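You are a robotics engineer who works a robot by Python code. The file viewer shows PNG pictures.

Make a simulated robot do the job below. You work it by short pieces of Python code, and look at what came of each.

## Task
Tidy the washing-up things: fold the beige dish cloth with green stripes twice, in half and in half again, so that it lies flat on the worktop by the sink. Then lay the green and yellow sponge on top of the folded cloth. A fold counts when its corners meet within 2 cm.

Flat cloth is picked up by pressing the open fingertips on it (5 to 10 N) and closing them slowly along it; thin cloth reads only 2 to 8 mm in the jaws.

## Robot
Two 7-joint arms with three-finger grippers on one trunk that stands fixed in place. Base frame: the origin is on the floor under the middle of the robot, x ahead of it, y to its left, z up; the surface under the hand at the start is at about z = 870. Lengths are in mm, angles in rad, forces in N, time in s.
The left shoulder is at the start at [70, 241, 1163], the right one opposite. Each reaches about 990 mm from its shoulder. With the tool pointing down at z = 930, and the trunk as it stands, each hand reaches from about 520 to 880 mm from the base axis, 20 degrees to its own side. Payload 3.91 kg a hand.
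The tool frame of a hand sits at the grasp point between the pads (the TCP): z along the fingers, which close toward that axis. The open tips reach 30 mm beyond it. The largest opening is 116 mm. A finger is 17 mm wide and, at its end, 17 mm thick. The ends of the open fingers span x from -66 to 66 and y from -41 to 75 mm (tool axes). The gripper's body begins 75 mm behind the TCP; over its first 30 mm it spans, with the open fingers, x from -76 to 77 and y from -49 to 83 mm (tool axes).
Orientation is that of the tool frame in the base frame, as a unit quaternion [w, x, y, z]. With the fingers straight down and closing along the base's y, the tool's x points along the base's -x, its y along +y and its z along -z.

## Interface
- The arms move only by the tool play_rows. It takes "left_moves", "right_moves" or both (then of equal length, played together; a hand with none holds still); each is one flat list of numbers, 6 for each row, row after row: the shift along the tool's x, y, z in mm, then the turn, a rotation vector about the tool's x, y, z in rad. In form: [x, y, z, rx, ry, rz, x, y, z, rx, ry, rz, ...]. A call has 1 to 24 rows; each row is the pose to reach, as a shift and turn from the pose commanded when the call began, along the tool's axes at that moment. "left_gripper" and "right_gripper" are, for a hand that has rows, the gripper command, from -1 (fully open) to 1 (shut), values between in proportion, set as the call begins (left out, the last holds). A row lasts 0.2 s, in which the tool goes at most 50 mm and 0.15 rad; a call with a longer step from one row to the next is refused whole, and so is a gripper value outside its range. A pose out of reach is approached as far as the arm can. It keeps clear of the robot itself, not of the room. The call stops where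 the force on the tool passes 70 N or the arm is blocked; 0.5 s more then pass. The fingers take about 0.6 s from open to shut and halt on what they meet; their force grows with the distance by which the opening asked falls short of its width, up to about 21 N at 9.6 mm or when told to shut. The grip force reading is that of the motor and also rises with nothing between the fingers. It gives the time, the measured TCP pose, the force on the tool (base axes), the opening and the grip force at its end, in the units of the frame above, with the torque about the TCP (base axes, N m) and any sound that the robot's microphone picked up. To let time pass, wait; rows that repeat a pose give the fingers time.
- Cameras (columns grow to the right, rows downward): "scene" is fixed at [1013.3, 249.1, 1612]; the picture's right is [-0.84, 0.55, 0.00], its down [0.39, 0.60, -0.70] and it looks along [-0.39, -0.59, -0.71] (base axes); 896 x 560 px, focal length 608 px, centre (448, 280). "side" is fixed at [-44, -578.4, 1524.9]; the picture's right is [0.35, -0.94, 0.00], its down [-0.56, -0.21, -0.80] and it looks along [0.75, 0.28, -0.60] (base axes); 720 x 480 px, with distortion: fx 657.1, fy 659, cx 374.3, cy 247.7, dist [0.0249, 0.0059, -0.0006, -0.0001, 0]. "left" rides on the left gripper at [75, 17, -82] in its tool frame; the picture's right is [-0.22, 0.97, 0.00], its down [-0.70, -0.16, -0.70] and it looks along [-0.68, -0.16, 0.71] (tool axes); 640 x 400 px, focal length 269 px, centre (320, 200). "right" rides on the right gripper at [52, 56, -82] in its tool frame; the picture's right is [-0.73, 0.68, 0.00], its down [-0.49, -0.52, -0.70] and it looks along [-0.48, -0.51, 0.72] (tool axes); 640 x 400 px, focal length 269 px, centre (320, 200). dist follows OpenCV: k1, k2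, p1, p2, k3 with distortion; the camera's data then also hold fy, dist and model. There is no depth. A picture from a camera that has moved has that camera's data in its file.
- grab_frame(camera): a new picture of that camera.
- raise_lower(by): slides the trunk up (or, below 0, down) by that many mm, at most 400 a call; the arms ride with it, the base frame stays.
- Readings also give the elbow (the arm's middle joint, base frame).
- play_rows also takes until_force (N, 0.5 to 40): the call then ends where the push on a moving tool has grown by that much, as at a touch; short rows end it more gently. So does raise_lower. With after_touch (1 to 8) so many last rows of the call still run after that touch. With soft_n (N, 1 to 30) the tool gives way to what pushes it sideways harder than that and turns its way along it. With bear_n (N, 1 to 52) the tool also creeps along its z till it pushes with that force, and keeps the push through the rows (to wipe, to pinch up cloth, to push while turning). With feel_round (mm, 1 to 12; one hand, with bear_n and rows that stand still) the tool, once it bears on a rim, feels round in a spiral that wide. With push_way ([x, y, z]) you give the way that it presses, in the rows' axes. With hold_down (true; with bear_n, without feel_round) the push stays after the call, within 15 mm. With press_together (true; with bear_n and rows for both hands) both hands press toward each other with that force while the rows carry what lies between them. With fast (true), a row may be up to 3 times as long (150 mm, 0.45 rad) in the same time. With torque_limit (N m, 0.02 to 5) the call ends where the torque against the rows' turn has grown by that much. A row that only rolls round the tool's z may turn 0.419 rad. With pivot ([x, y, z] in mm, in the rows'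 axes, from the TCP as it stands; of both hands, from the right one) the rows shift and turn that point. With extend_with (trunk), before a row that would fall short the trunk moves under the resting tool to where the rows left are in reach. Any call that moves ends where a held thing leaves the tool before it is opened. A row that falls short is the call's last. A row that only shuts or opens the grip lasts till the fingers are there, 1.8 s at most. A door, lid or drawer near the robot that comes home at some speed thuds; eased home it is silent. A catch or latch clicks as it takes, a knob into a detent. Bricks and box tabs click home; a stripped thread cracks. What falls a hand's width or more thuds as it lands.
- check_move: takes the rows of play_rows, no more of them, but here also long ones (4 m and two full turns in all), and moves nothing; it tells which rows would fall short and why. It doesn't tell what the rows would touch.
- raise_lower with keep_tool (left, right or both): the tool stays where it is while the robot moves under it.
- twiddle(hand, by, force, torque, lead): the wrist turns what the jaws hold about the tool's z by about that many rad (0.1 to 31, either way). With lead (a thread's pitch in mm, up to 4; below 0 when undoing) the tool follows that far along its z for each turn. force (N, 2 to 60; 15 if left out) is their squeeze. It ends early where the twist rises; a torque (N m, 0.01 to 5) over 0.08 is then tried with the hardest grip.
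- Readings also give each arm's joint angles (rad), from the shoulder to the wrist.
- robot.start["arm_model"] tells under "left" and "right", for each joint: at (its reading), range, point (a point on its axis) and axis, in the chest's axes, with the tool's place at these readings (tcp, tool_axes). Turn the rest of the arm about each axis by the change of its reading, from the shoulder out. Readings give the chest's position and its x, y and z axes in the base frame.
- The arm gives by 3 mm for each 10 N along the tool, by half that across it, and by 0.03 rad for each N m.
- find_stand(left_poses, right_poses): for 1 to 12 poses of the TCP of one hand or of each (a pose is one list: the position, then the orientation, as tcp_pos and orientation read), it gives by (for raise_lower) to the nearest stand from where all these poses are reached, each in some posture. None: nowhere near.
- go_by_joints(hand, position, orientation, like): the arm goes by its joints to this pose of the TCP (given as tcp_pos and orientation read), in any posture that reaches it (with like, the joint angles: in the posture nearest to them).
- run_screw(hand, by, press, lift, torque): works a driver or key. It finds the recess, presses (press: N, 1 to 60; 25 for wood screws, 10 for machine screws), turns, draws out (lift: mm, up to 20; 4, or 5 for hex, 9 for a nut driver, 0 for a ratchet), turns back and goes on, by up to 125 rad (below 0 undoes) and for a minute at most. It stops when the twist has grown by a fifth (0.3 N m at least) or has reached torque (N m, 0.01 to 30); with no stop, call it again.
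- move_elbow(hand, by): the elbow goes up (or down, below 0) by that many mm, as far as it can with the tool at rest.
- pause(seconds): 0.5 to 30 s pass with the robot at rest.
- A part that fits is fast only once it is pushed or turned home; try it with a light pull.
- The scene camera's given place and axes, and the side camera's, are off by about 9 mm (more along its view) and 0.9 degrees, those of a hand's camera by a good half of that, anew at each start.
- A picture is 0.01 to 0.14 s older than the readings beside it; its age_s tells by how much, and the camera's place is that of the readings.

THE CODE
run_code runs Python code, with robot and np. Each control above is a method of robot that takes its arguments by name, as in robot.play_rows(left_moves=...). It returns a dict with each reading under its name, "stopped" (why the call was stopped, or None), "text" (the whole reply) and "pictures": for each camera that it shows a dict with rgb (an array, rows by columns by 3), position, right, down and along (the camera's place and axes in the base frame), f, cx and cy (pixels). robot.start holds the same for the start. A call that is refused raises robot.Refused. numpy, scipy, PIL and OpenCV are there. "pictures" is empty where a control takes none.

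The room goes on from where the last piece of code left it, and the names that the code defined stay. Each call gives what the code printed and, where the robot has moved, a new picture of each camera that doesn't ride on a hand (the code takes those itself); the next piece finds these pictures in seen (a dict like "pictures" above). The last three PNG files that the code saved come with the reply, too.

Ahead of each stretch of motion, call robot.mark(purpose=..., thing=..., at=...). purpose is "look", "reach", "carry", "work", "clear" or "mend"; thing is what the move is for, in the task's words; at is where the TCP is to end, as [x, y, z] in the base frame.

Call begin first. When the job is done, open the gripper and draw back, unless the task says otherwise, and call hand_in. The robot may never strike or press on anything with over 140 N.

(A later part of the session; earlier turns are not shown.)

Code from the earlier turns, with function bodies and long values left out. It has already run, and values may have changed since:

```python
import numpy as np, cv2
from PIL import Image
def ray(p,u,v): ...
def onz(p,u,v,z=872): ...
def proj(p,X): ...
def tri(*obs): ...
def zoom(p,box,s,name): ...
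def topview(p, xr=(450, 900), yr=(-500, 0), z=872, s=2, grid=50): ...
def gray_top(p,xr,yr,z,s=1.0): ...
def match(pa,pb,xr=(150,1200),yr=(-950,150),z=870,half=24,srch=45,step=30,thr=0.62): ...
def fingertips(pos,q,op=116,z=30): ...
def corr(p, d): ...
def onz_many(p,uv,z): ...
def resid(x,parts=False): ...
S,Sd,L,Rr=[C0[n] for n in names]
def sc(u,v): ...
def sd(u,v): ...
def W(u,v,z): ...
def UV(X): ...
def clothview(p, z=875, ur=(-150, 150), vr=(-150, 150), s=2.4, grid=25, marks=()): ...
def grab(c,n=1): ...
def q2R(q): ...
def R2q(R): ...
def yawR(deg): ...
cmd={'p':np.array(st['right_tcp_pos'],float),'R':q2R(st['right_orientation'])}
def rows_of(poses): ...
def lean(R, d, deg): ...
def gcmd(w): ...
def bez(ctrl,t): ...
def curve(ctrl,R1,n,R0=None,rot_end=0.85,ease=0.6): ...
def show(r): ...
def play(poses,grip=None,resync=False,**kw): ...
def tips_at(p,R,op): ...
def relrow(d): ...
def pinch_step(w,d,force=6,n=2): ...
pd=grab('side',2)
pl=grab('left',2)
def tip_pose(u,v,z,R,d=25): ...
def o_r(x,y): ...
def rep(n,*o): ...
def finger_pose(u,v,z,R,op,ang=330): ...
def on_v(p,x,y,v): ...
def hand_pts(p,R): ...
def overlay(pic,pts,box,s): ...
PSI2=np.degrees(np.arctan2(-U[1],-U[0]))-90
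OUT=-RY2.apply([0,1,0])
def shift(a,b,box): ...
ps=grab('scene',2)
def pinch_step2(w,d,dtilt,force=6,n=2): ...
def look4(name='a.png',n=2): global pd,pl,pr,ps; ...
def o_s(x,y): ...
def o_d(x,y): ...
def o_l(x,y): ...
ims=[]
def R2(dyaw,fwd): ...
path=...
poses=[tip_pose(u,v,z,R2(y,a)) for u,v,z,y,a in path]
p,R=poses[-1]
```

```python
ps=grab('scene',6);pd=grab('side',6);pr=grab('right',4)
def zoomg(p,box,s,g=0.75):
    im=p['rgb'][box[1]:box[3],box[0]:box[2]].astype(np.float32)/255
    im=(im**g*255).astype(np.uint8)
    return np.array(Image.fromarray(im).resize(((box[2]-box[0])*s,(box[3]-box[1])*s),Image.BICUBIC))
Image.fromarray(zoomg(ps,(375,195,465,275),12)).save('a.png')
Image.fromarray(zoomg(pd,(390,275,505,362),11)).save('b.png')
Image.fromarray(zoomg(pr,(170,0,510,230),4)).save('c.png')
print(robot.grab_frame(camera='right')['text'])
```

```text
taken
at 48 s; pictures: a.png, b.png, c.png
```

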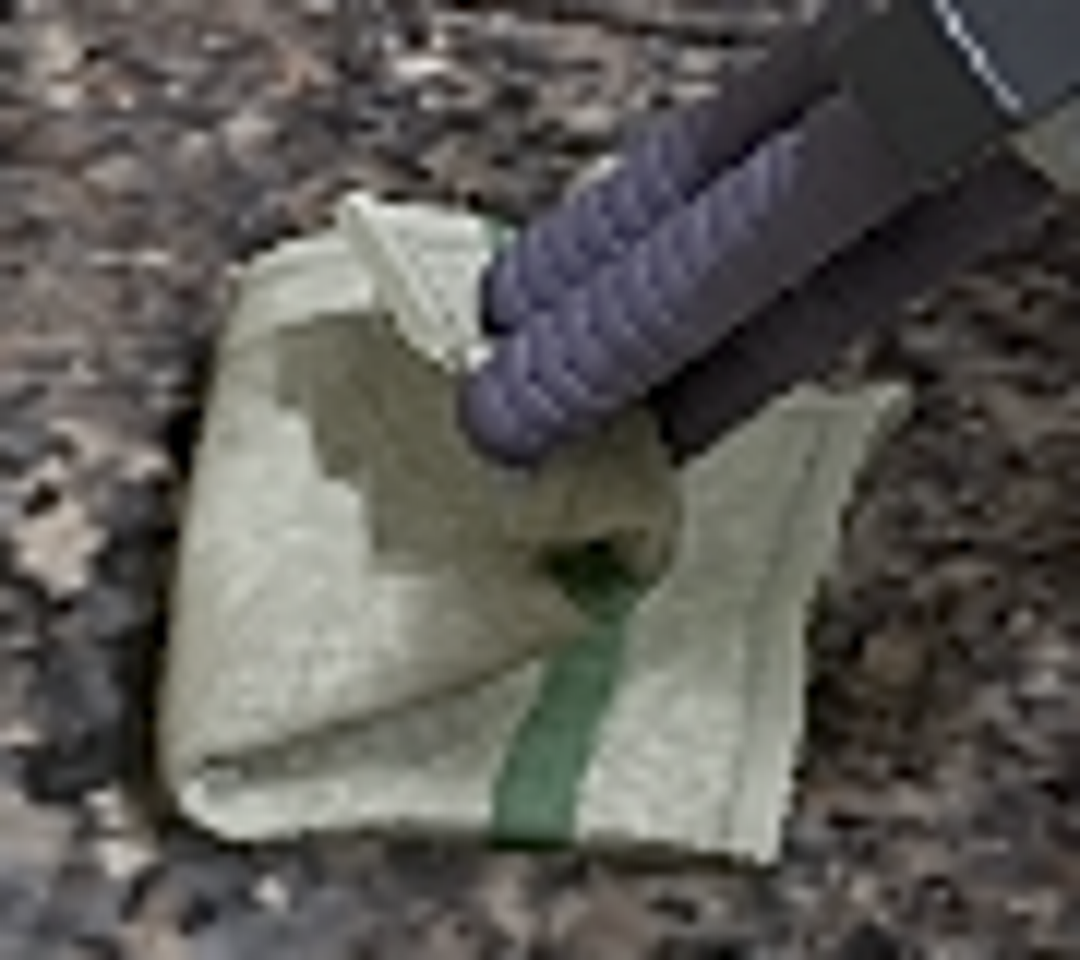

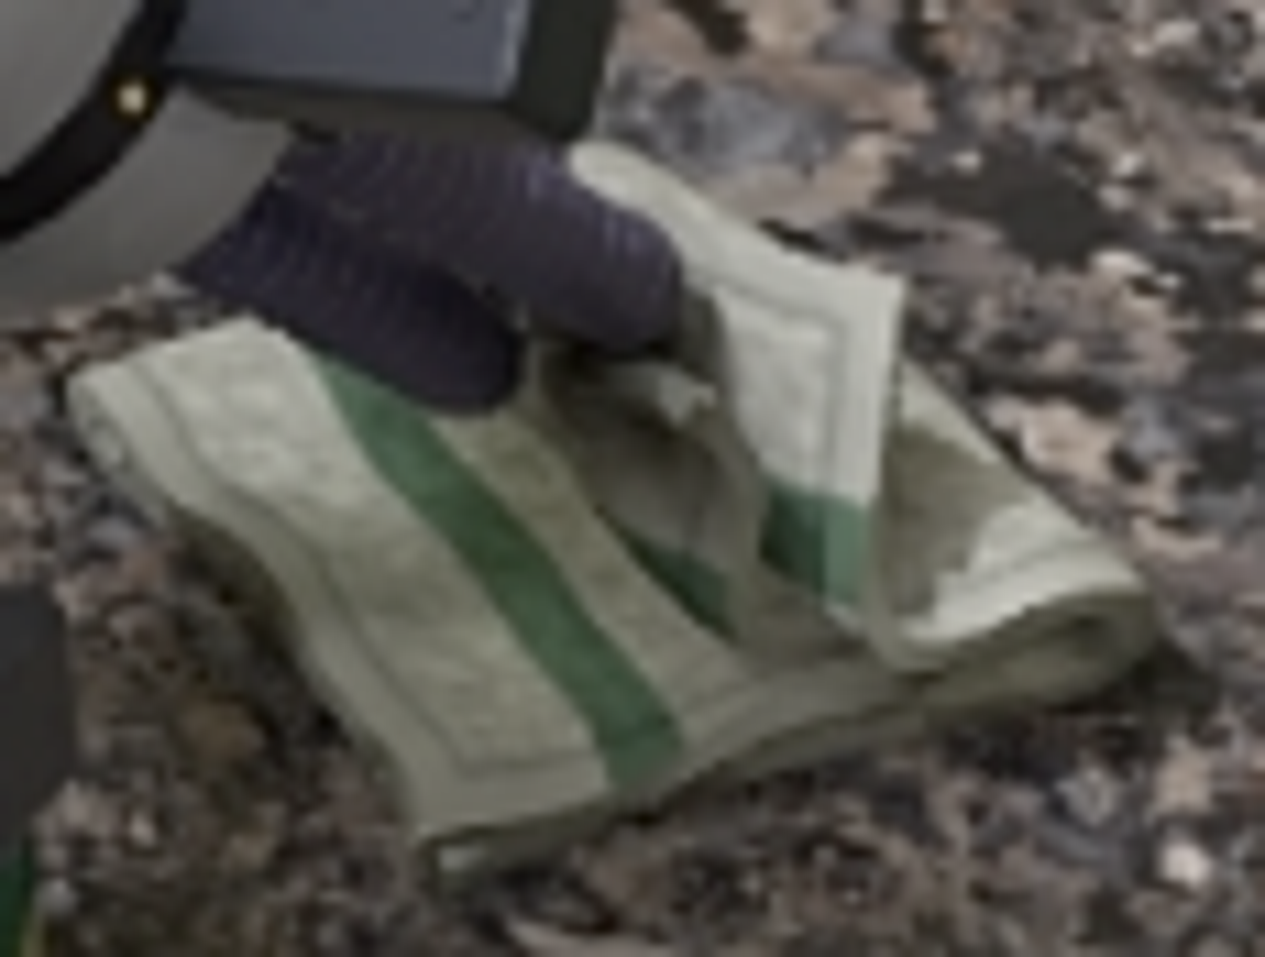

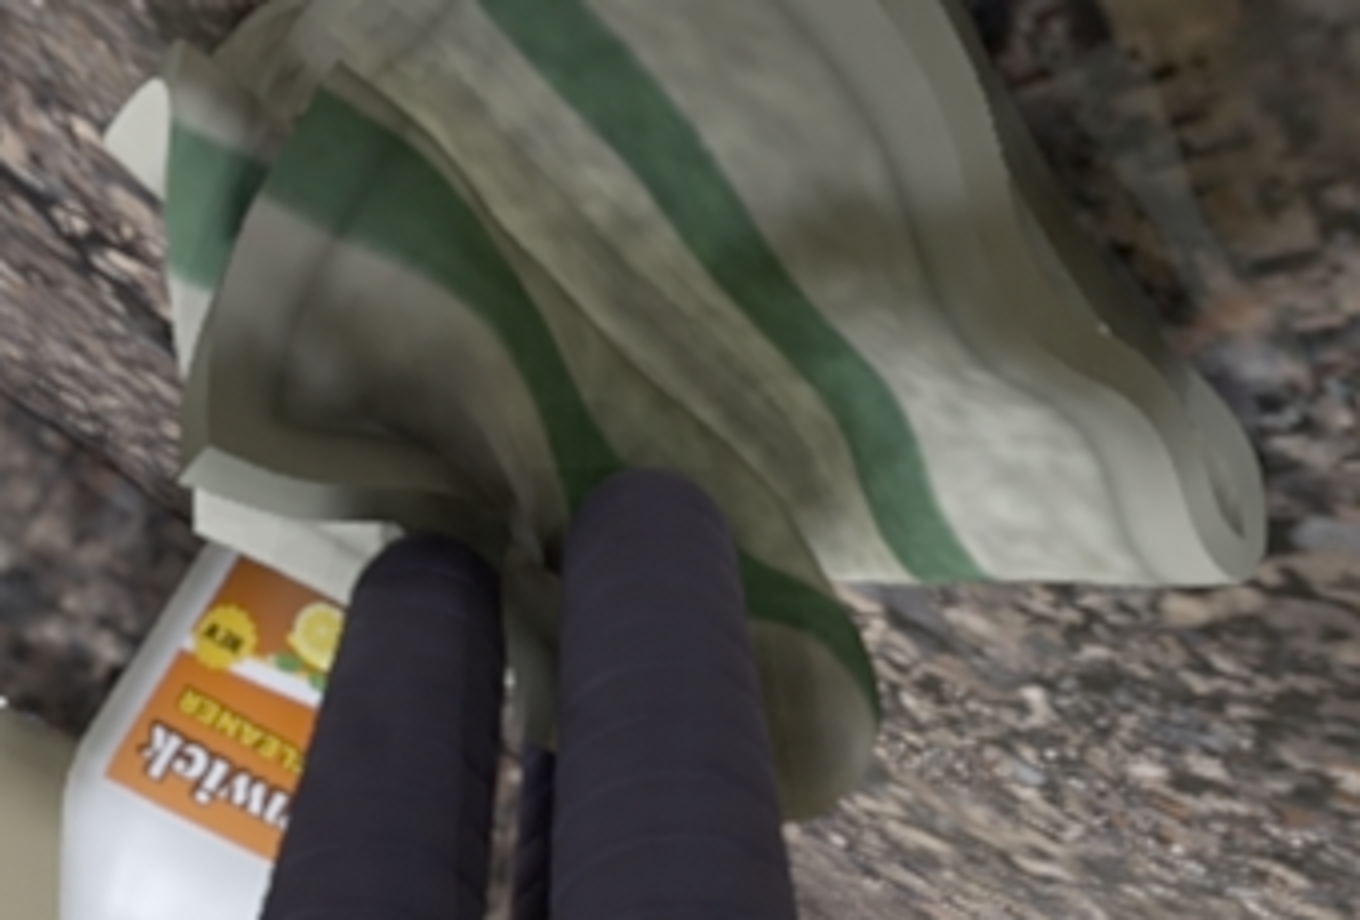

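```python
robot.mark(purpose='work',thing='beige dish cloth with green stripes',at=[float(x) for x in tip_pose(-66,43,910,R2(0,52))[0]])
path=[(-58,47,918,1.3,48),(-63,44.5,913,0.5,51),(-66,43,910,0,52)]
r=play([tip_pose(u,v,z,R2(y,a)) for u,v,z,y,a in path])
def look3():
    global ps,pd,pl,pr
    ps=grab('scene',4);pd=grab('side',4);pr=grab('right',2);pl=grab('left',2)
    a=zoomg(ps,(375,195,465,275),9);b=zoomg(pd,(390,275,505,365),8)
    Image.fromarray(np.hstack([a,b])).save('a.png')
    Image.fromarray(np.hstack([clothview(q,z=882,ur=(-140,40),vr=(-30,140),s=3.2) for q in (ps,pd,pl)])).save('b.png')
    Image.fromarray(zoomg(pr,(0,0,640,400),2)).save('c.png')
def o_s(x,y): return (ps,375+x/9,195+y/9)
def o_d(x,y): return (pd,390+(x-810)/8,275+y/8)
def o_r(x,y): return (pr,x/2,y/2)
look3()
```

```text
t 49.3 stop None tcp [ 612.9 -401.2  923.7] uv [-85.   43.5] zaxis(u,v) [45.3 -0.1] F [-1.0, -0.5, -0.5] T [0.04, 0.06, 0.0] open 9.6 gf 17.3
at 49 s; pictures: scene, side, a.png, b.png, c.png
```

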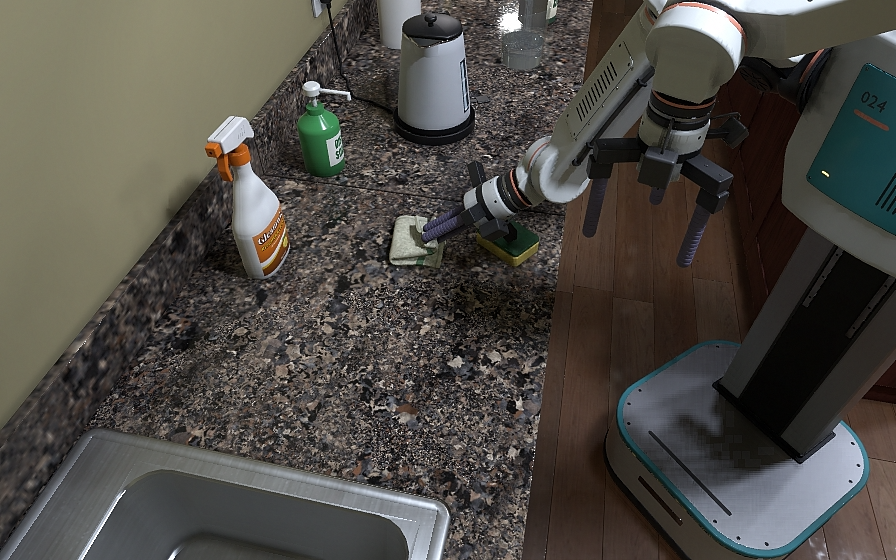

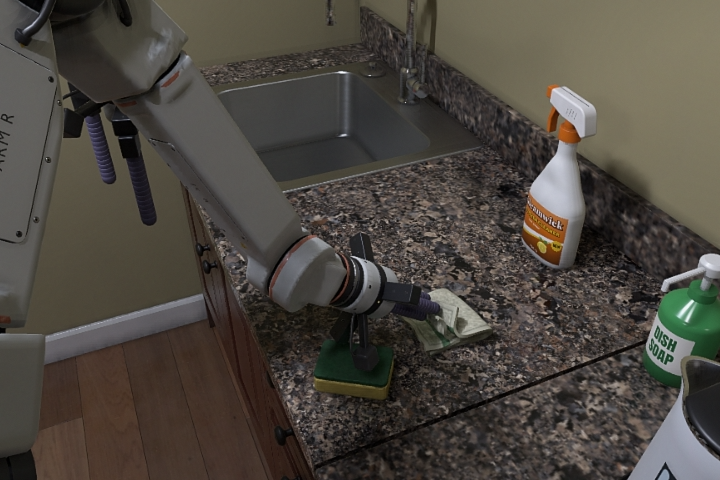

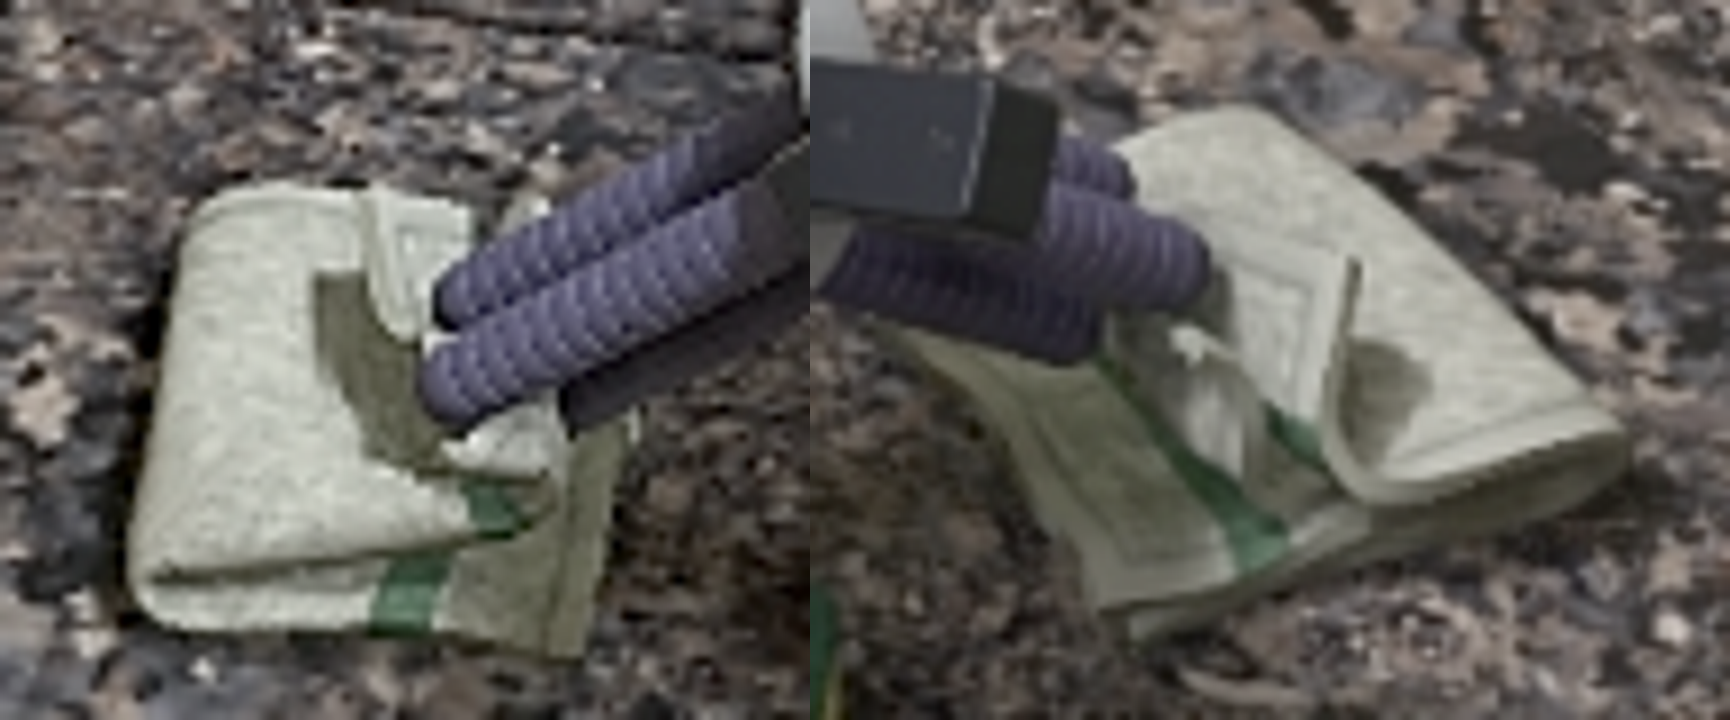

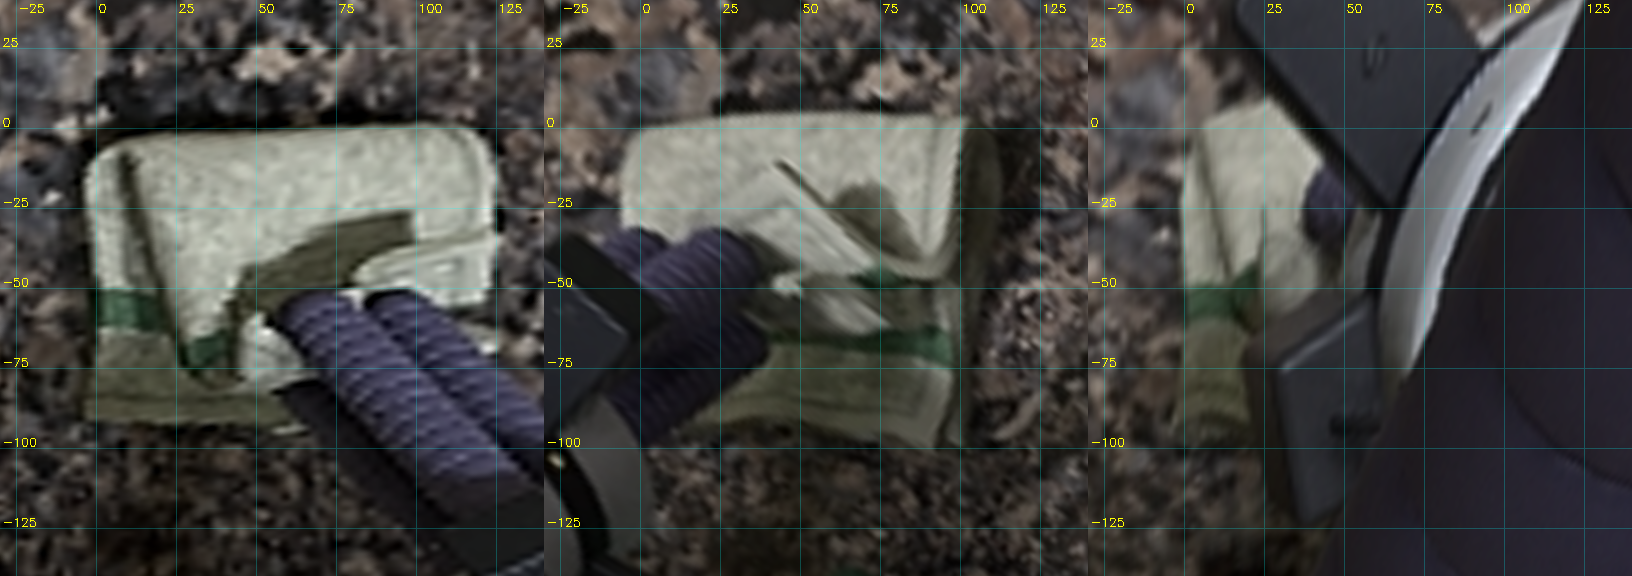

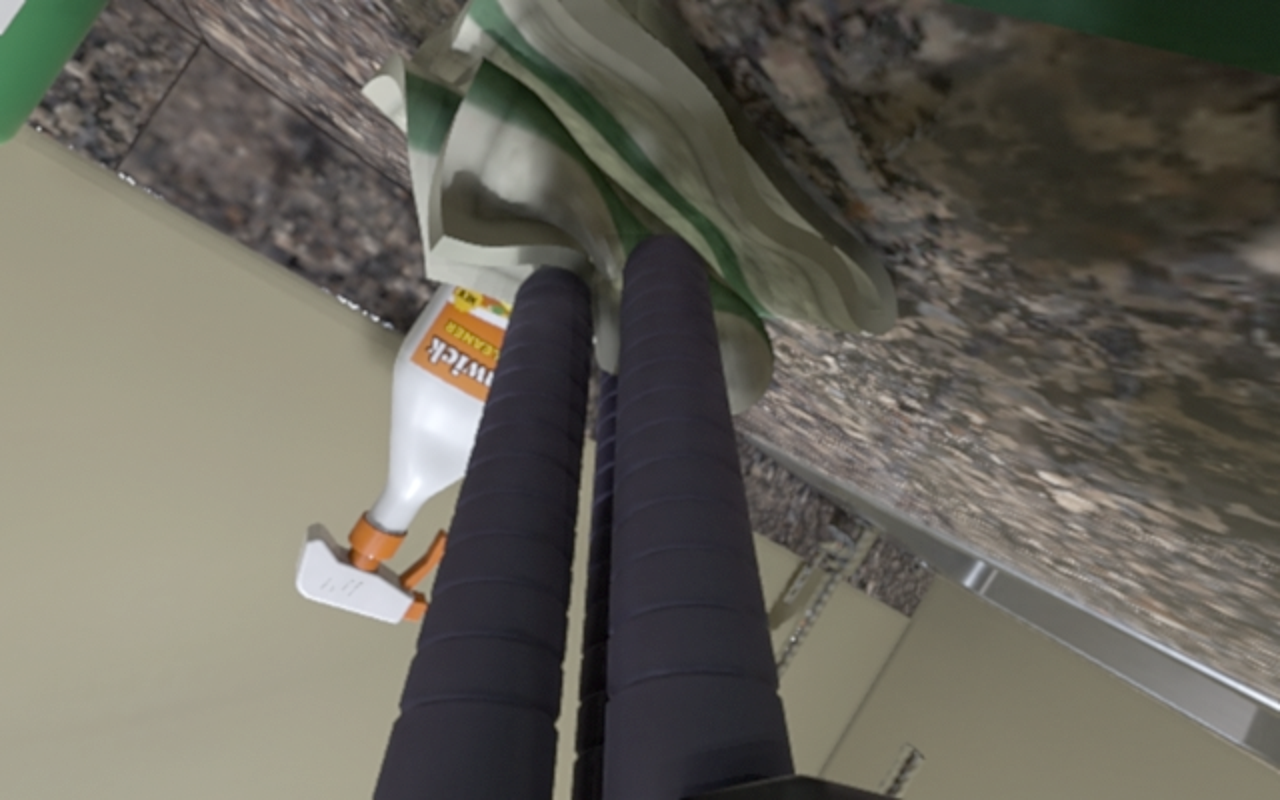

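```python
path=[(-67,43,910,52),(-68,43,910,52),(-71,43,910,51),(-82,43,909,48),(-98,43,908,44),(-113,43,908,39),(-123,43,912,34)]
poses=[tip_pose(u,v,z,R2(0,a)) for u,v,z,a in path]
robot.mark(purpose='clear',thing='beige dish cloth with green stripes',at=[float(x) for x in poses[-1][0]])
r=play(poses,grip=32)
look3()
```

```text
t 51.1 stop None tcp [ 569.9 -368.3  931.4] uv [-139.2   44.7] zaxis(u,v) [32.  -0.3] F [-0.9, 0.4, 0.4] T [-0.03, -0.03, -0.02] open 31.7 gf 0.0
at 51 s; pictures: scene, side, a.png, b.png, c.png
```

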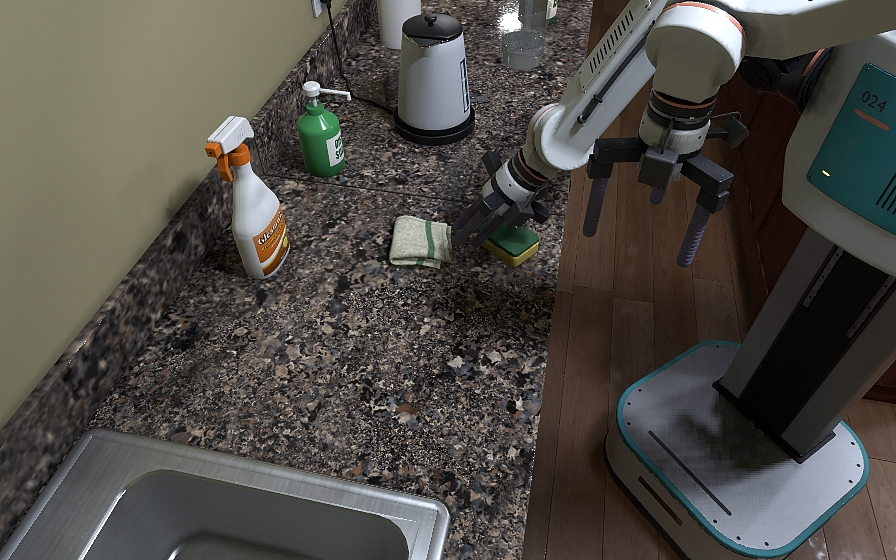

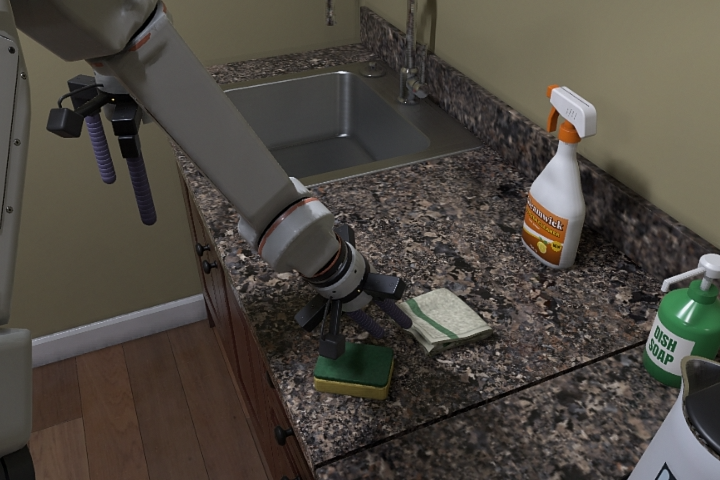

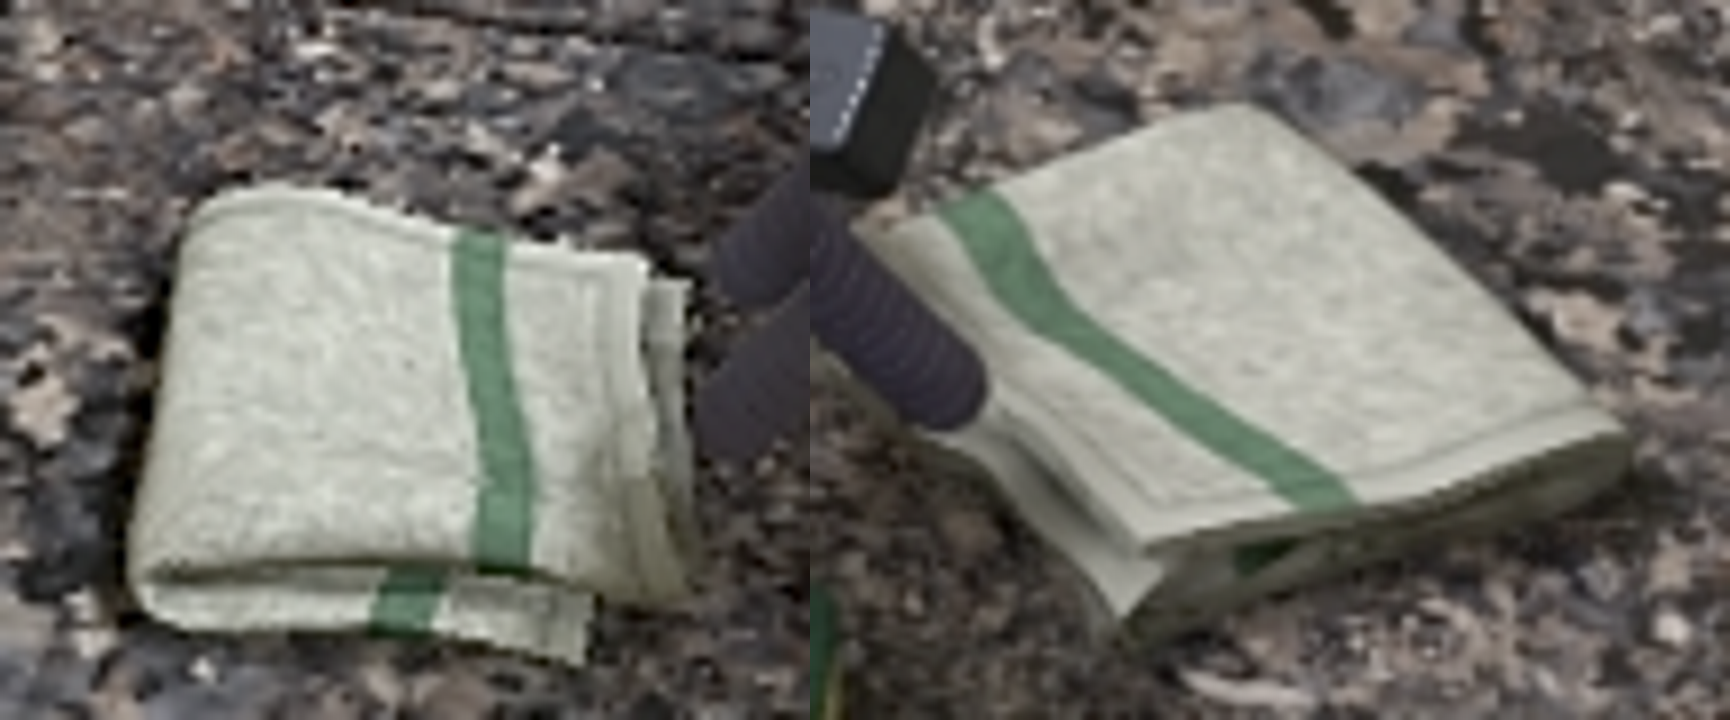

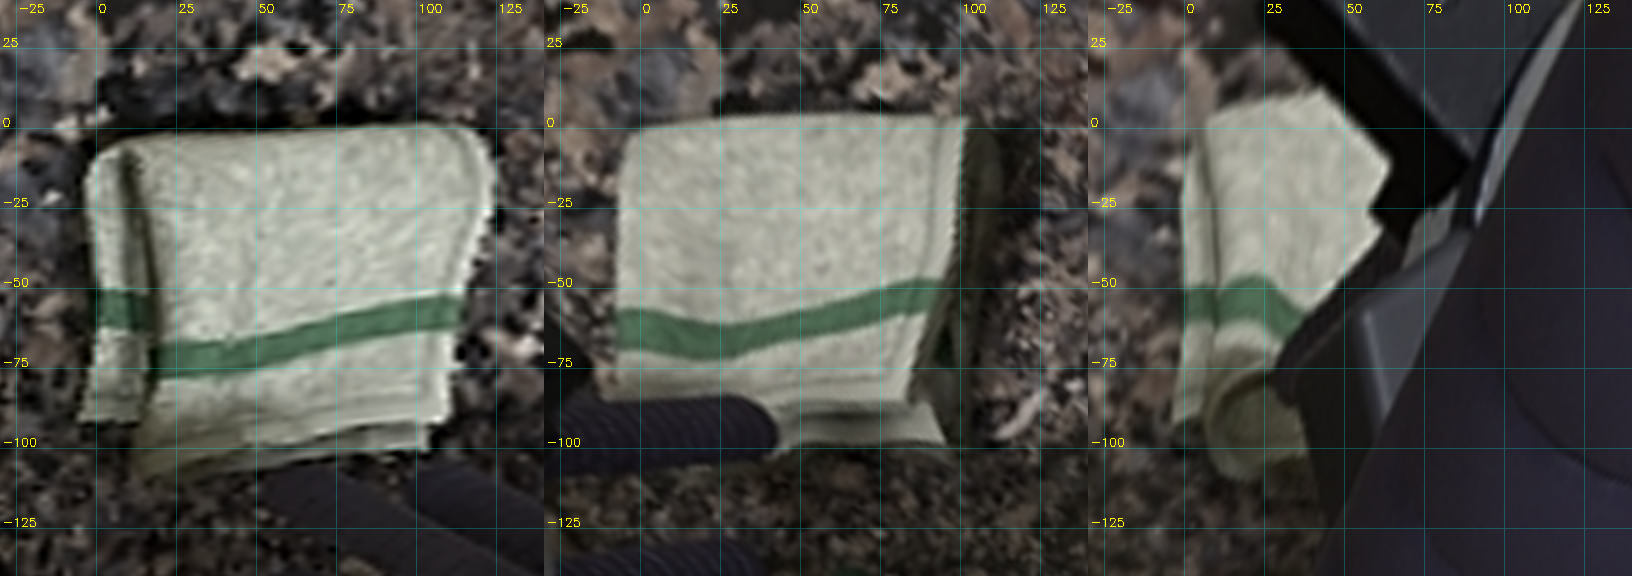

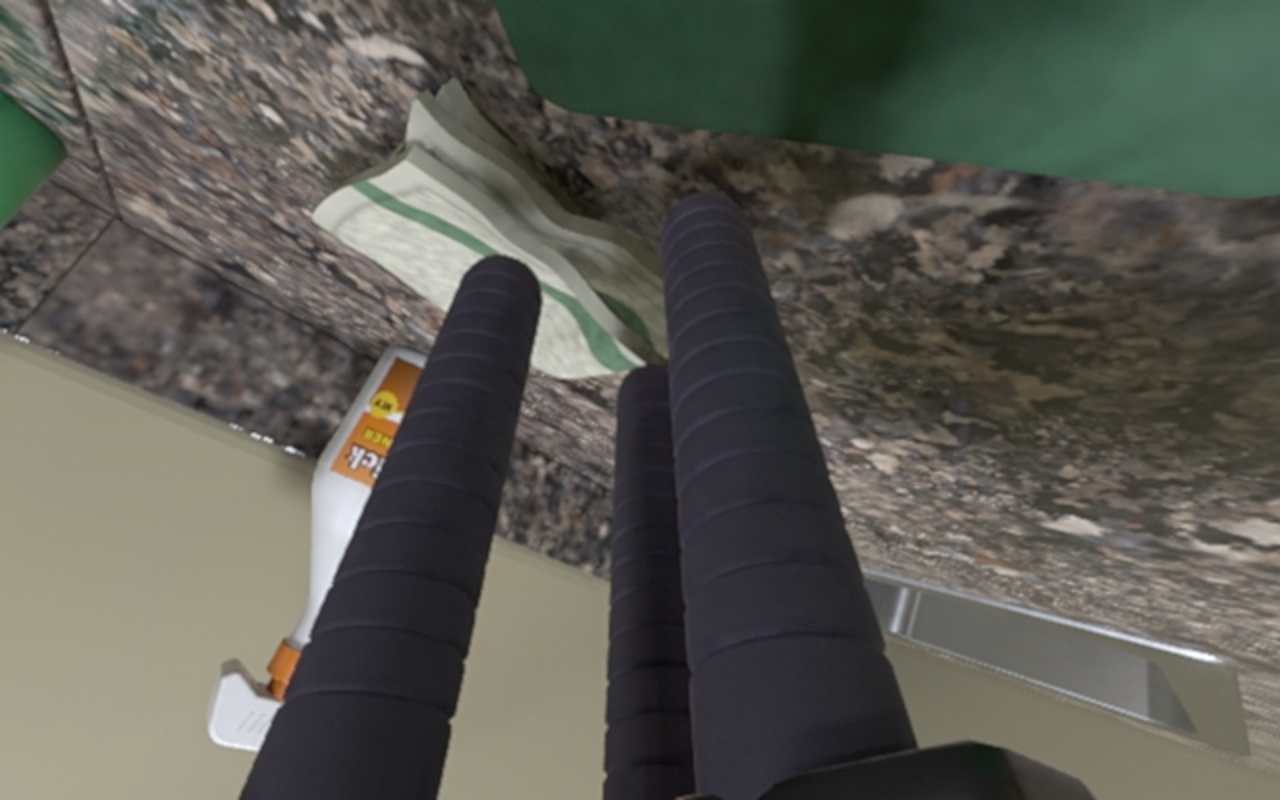

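```python
ps=grab('scene',8);pd=grab('side',8);pr=grab('right',6);pl=grab('left',6)
Image.fromarray(np.hstack([zoomg(ps,(425,212,465,272),14,0.6),zoomg(pd,(395,305,455,365),14,0.6)])).save('a.png')
Image.fromarray(zoomg(pr,(145,25,345,200),6,0.6)).save('b.png')
Image.fromarray(zoomg(pl,(135,160,185,215),16,0.6)).save('c.png')
```

```text
at 51 s; pictures: a.png, b.png, c.png
```

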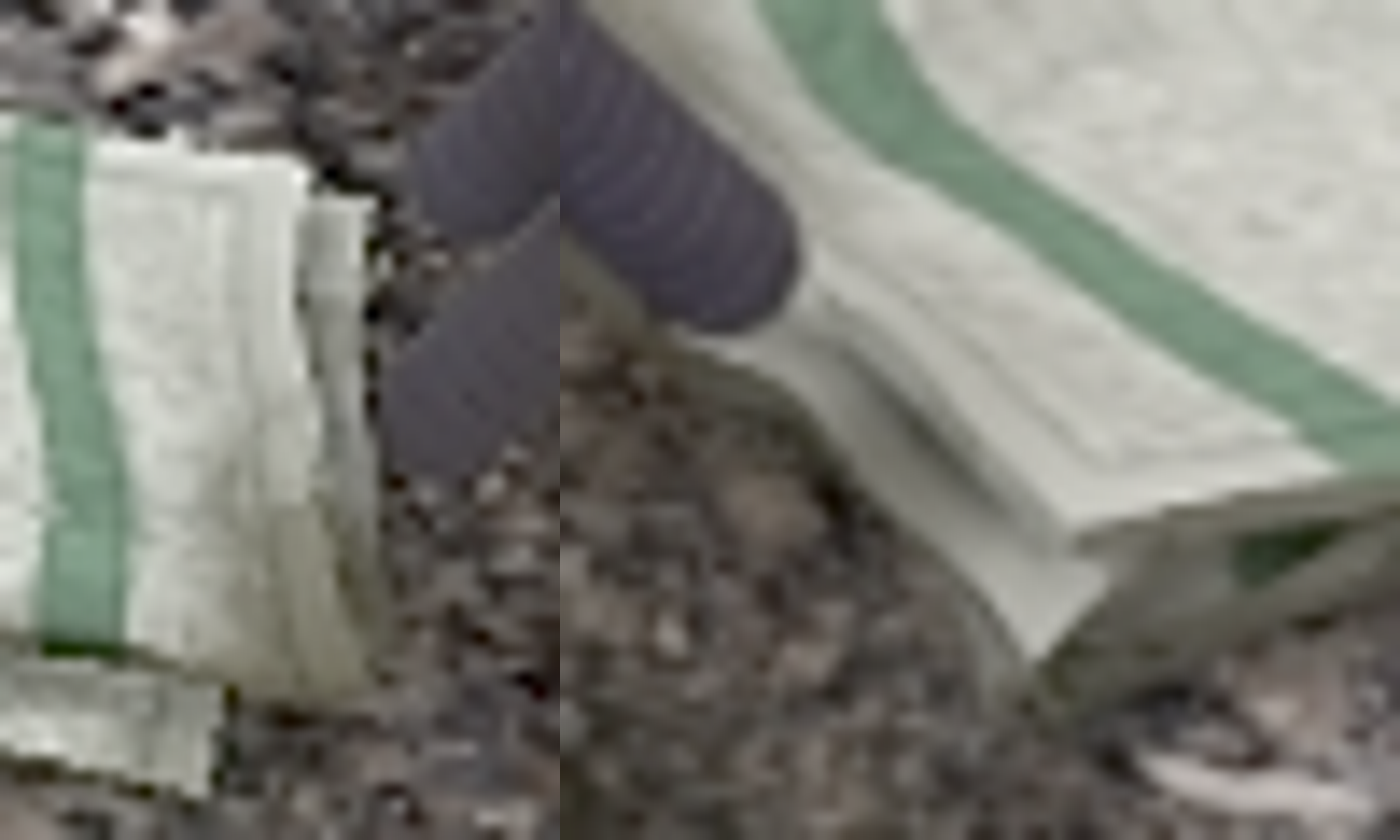

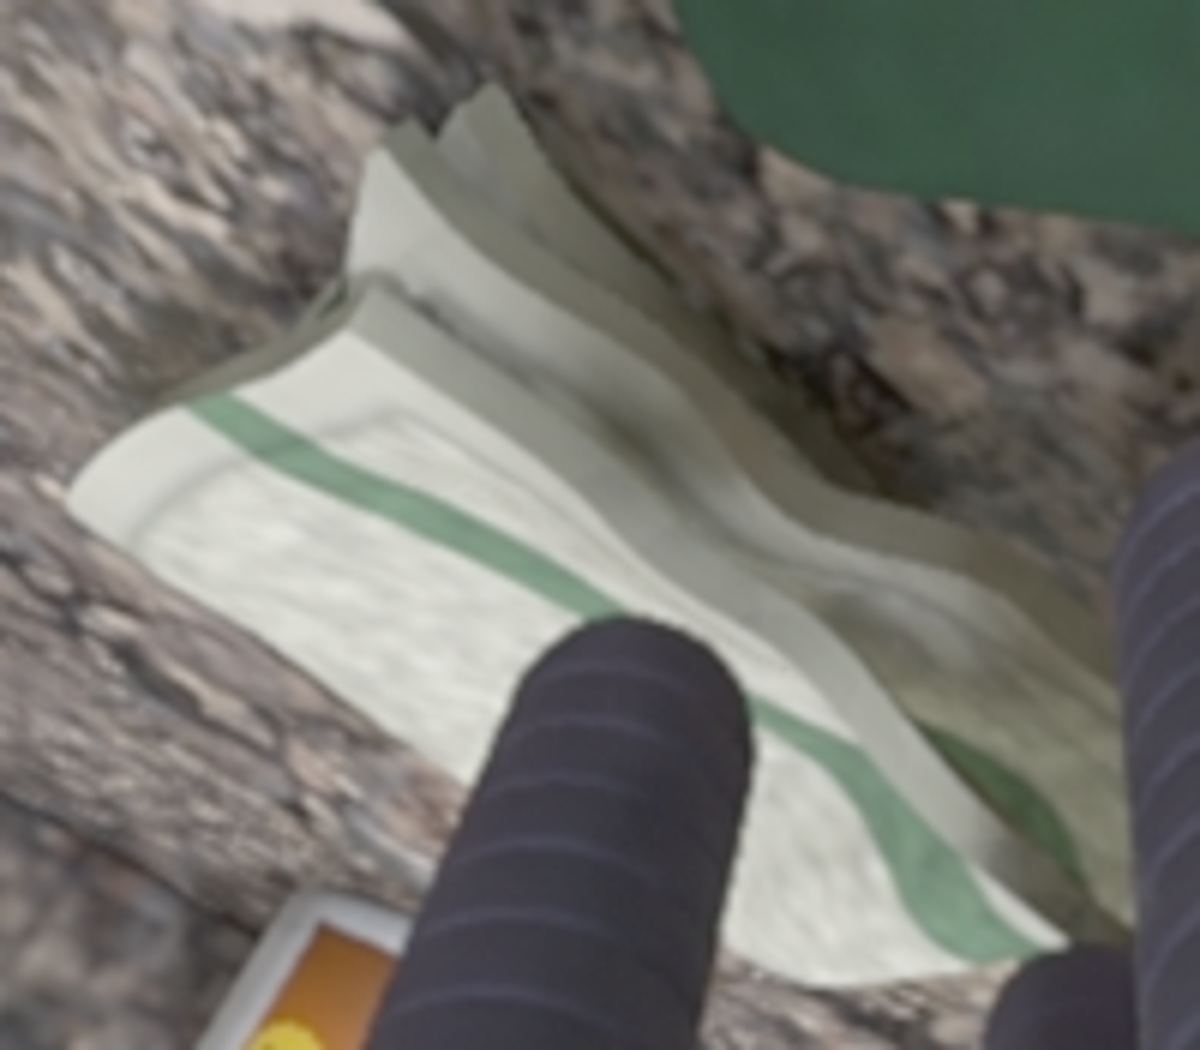

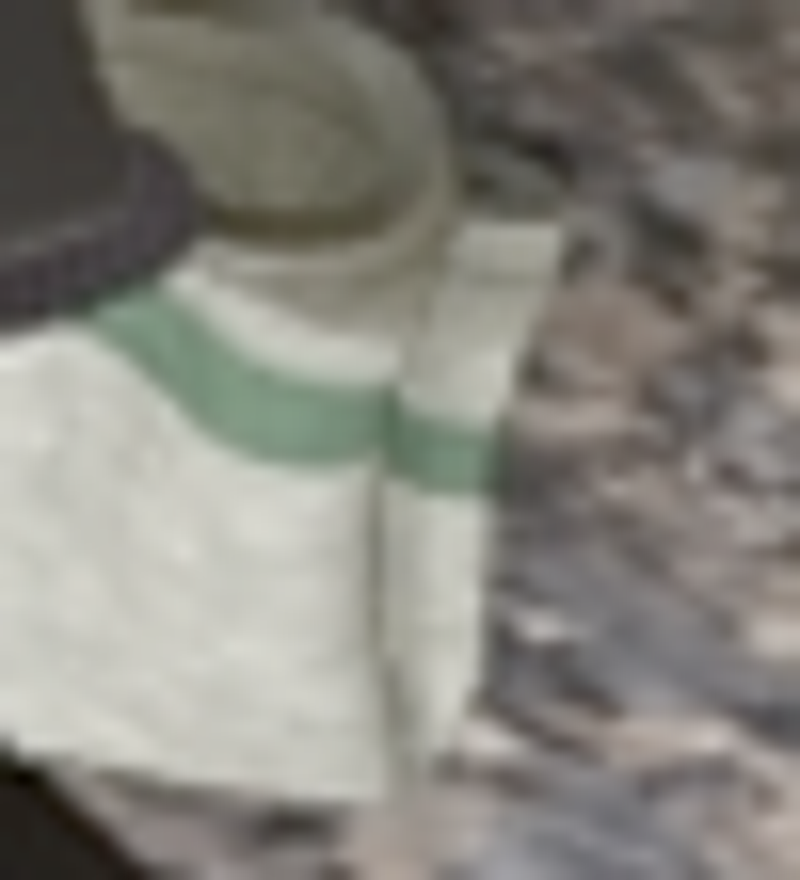

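```python
zs=lambda x,y:(ps,425+x/14,212+y/14)
zd=lambda x,y:(pd,395+(x-560)/14,305+y/14)
zr=lambda x,y:(pr,145+x/6,25+y/6)
zl=lambda x,y:(pl,135+x/16,160+y/16)
Cc=rep('C top',zs(303,165),zd(1065,530),zr(350,330))
rep('C top',zs(303,165),zd(1065,530))
Bc=rep('B',zs(375,203),zd(1032,662),zr(378,148))
rep('B',zs(375,203),zd(1032,662))
Dc=rep('low',zd(1030,715),zr(492,85))
Mn=rep('Mnear',zs(208,797),zl(565,228))
rep('Mfar',zs(345,700),zl(440,130))
rep('Mfar tip',zs(388,660),zl(330,15))
rep('stripe closed',zs(85,650),zl(390,425))
rep('stripe open',zs(50,125),zd(1335,455),zr(210,402))
```

```text
C top uv [-93.3  93.6] z 896.2 err [0.8 1.  0.9]
C top uv [-93.3  93. ] z 895.7 err [0.7 0.7]
B uv [-101.1   98.4] z 886.7 err [0.8 0.3 0.9]
B uv [-101.1   98.3] z 886.0 err [0.2 0.2]
low uv [-98.5  95.4] z 875.3 err [0.2 0.2]
Mnear uv [-91.3  -3.9] z 880.7 err [0.4 0.4]
Mfar uv [-106.9    5.5] z 889.0 err [0.1 0.1]
Mfar tip uv [-111.1   17.6] z 883.8 err [0.3 0.3]
stripe closed uv [-75.6   3.8] z 897.1 err [1.1 1.1]
stripe open uv [-62.6  99.1] z 894.9 err [2.8 3.3 2.4]
at 51 s; pictures: none, as the robot has not moved
```

```python
def sponge_rect(p,z=899):
    s=3;xr=(440,570);yr=(-430,-270)
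    im=topview(p,xr=xr,yr=yr,z=z,s=s,grid=0).astype(int)
    m=((im[...,1]>im[...,0]+22)&(im[...,1]>im[...,2]+5)&(im[...,1]>55)).astype(np.uint8)
    m=cv2.morphologyEx(m,cv2.MORPH_OPEN,np.ones((7,7),np.uint8))
    c=max(cv2.findContours(m,cv2.RETR_EXTERNAL,cv2.CHAIN_APPROX_NONE)[0],key=cv2.contourArea)[:,0]
    P=np.c_[xr[1]-c[:,1]/s,yr[1]-c[:,0]/s].astype(np.float32)
    print(cv2.minAreaRect(P))
    im=im.astype(np.uint8).copy();cv2.drawContours(im,[c],-1,(255,0,0),1);return im
Image.fromarray(np.hstack([sponge_rect(S),sponge_rect(Sd),sponge_rect(pd)])).save('a.png')
print('sponge shift px',shift(Sd['rgb'],pd['rgb'],(305,360,400,405)))
```

```text
((502.0773010253906, -352.9635314941406), (63.621585845947266, 94.27085876464844), 10.52778148651123)
((504.4175109863281, -351.8441162109375), (63.99959945678711, 92.68810272216797), 10.669733047485352)
((484.59210205078125, -329.1900939941406), (33.67721939086914, 41.01302719116211), 12.264934539794922)
sponge shift px [-0.01  0.53]
at 51 s; pictures: a.png
```

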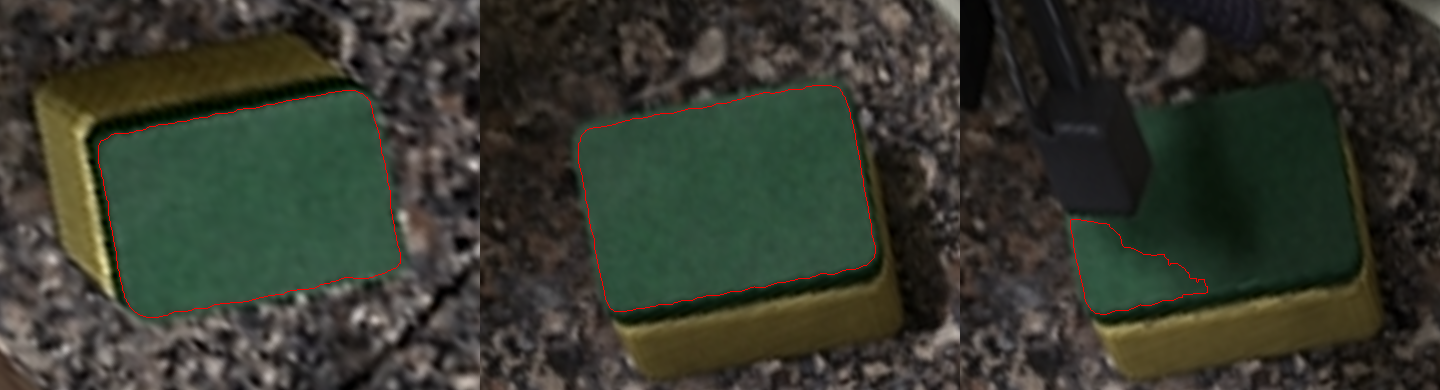

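```python
SC=np.array([503.3,-352.2]);E=np.array([np.cos(np.radians(-79.4)),np.sin(np.radians(-79.4))])
RS=yawR(70.6);GS=np.r_[SC+8.7*E,908]
print([(np.round([(X[:2]-SC)@E,(X[:2]-SC)@[-E[1],E[0]]],1)) for X in tips_at(GS,RS,106)])
robot.mark(purpose='reach',thing='green and yellow sponge',at=[float(x) for x in GS])
full=curve([cmd['p'],cmd['p']+[-15,3,45],GS+[0,0,85],GS+[0,0,30]],RS,10,rot_end=0.8,ease=0.3)
for p,R in full: print(p.round(),np.round(tips_at(p,R,106)[:,2].min()-8.5),np.round(tips_at(p,R,32)[:,2].min()-8.5))
print(robot.check_move(right_moves=rows_of(full+[(GS,RS)]))['text'])
r=play(full[:3])
r=play(full[3:],grip=106)
pr=grab('right',2);pd=grab('side',2);ps=grab('scene',2)
mk=[(*UV(X),8.5) for X in tips_at(np.array(r['right_tcp_pos']),q2R(r['right_orientation']),r['right_opening'])]
Image.fromarray(np.hstack([clothview(q,z=900,ur=(-290,20),vr=(-40,180),s=2.4,marks=mk) for q in (ps,pd,pr)])).save('a.png')
```

```text
[array([-22. , -53.3]), array([-22.1,  53.3]), array([70.2,  0. ])]
[ 569. -368.  941.] 882.0 901.0
[ 564. -367.  950.] 894.0 911.0
[ 557. -366.  959.] 907.0 921.0
[ 548. -365.  967.] 919.0 930.0
[ 536. -364.  972.] 929.0 937.0
[ 524. -362.  973.] 935.0 940.0
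[ 513. -362.  967.] 933.0 935.0
[ 508. -361.  957.] 927.0 927.0
[ 505. -361.  947.] 917.0 917.0
[ 505. -361.  938.] 908.0 908.0
every row is in reach
t 52.1 stop None tcp [ 557.2 -366.2  957.5] uv [-150.4   51. ] zaxis(u,v) [21.8 -1.3] F [-0.7, -0.2, 0.1] T [-0.04, -0.02, 0.02] open 31.7 gf 0.1
t 53.8 stop None tcp [ 504.7 -361.5  936.3] uv [-194.3   80.2] zaxis(u,v) [-0.  -0.3] F [0.4, -0.3, 0.1] T [0.01, 0.0, 0.03] open 106.0 gf 0.0
at 54 s; pictures: scene, side, a.png
```

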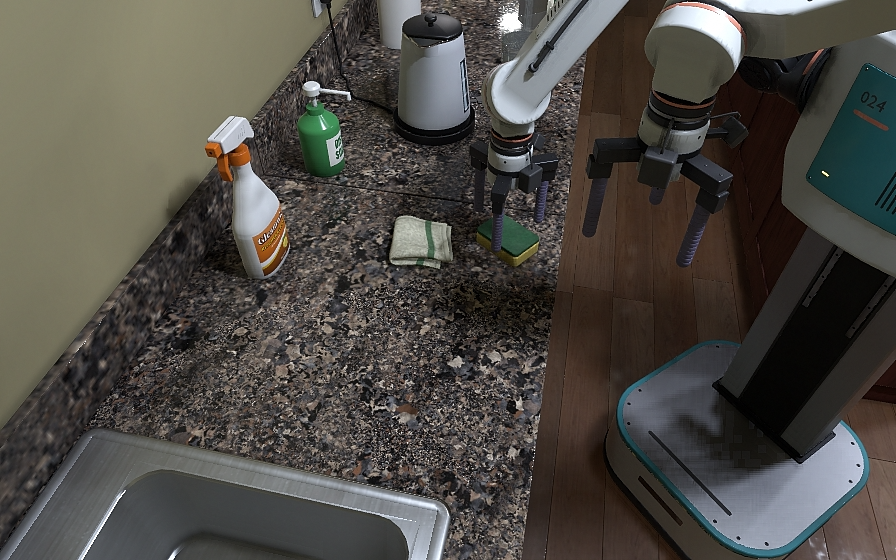

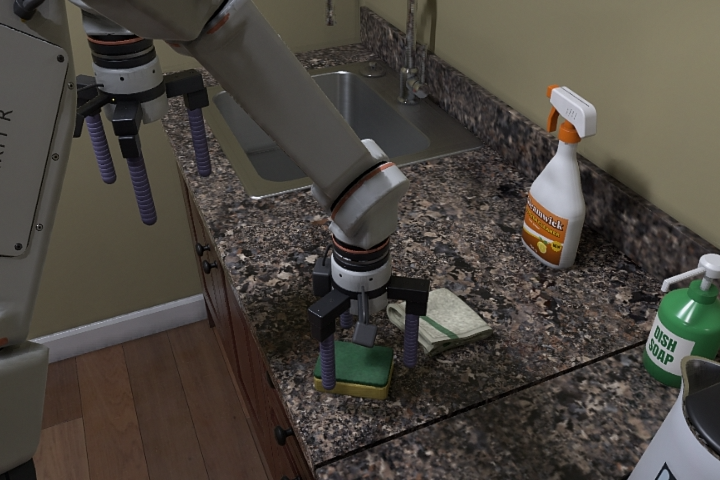

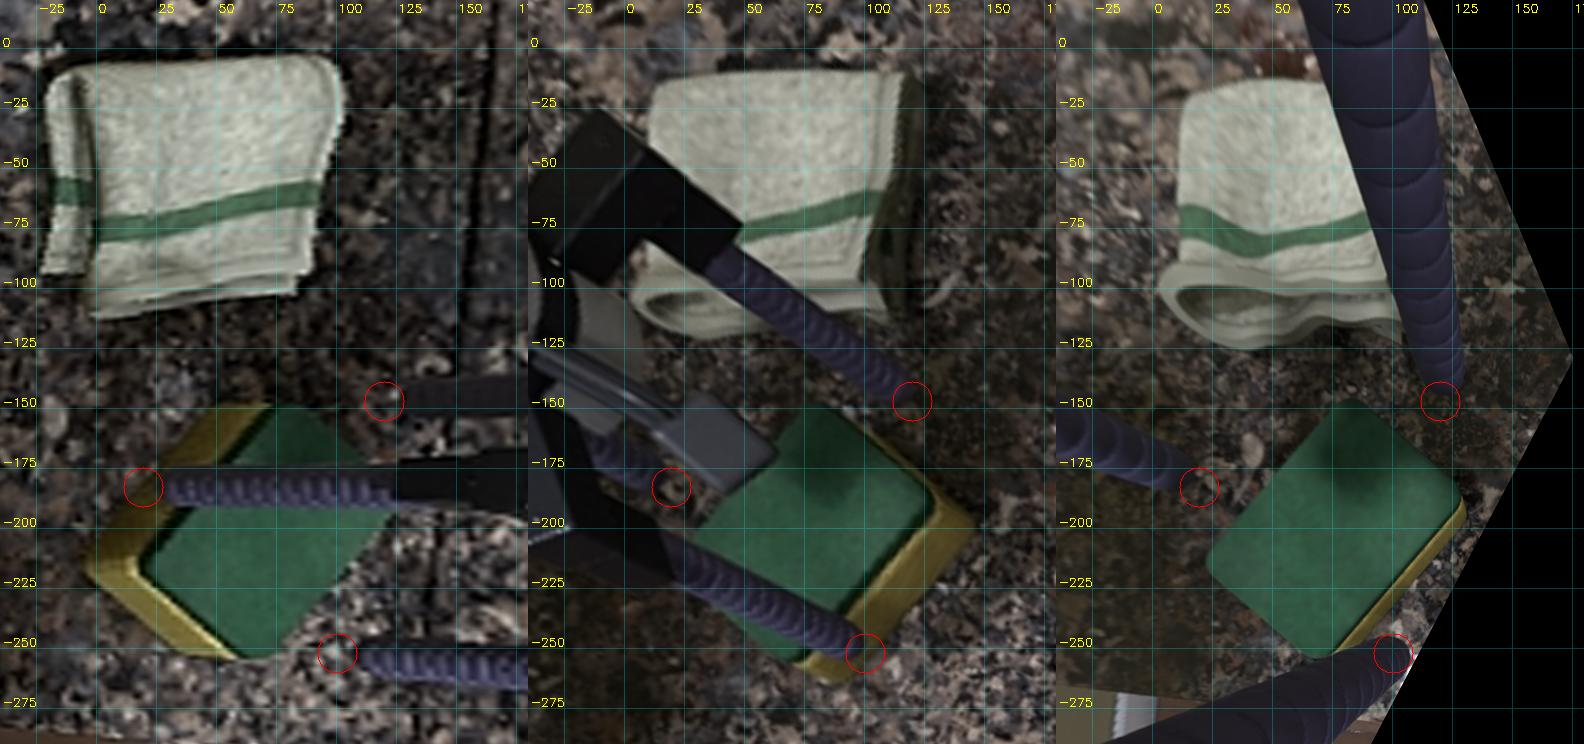

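```python
r=play([(np.r_[GS[:2],z],RS) for z in (925,914,909.5)])
r=play([(np.r_[GS[:2],909.5],RS)]*2,grip=71)
pr=grab('right',2);pd=grab('side',2);ps=grab('scene',2)
Image.fromarray(np.hstack([zoomg(ps,(440,170,570,290),5),zoomg(pd,(290,300,420,420),5)])).save('a.png')
Image.fromarray(pr['rgb']).save('b.png')
```

```text
t 54.9 stop None tcp [ 502.2 -361.3  908.8] uv [-196.3   81.7] zaxis(u,v) [-0.  -0.3] F [-0.1, 0.7, -0.1] T [-0.02, -0.02, -0.03] open 106.0 gf 0.1
t 55.6 stop None tcp [ 502.5 -361.8  908.5] uv [-195.8   81.9] zaxis(u,v) [-0.  -0.3] F [-0.5, -0.3, 0.1] T [0.01, 0.03, -0.04] open 72.3 gf 2.5
at 56 s; pictures: scene, side, a.png, b.png
```

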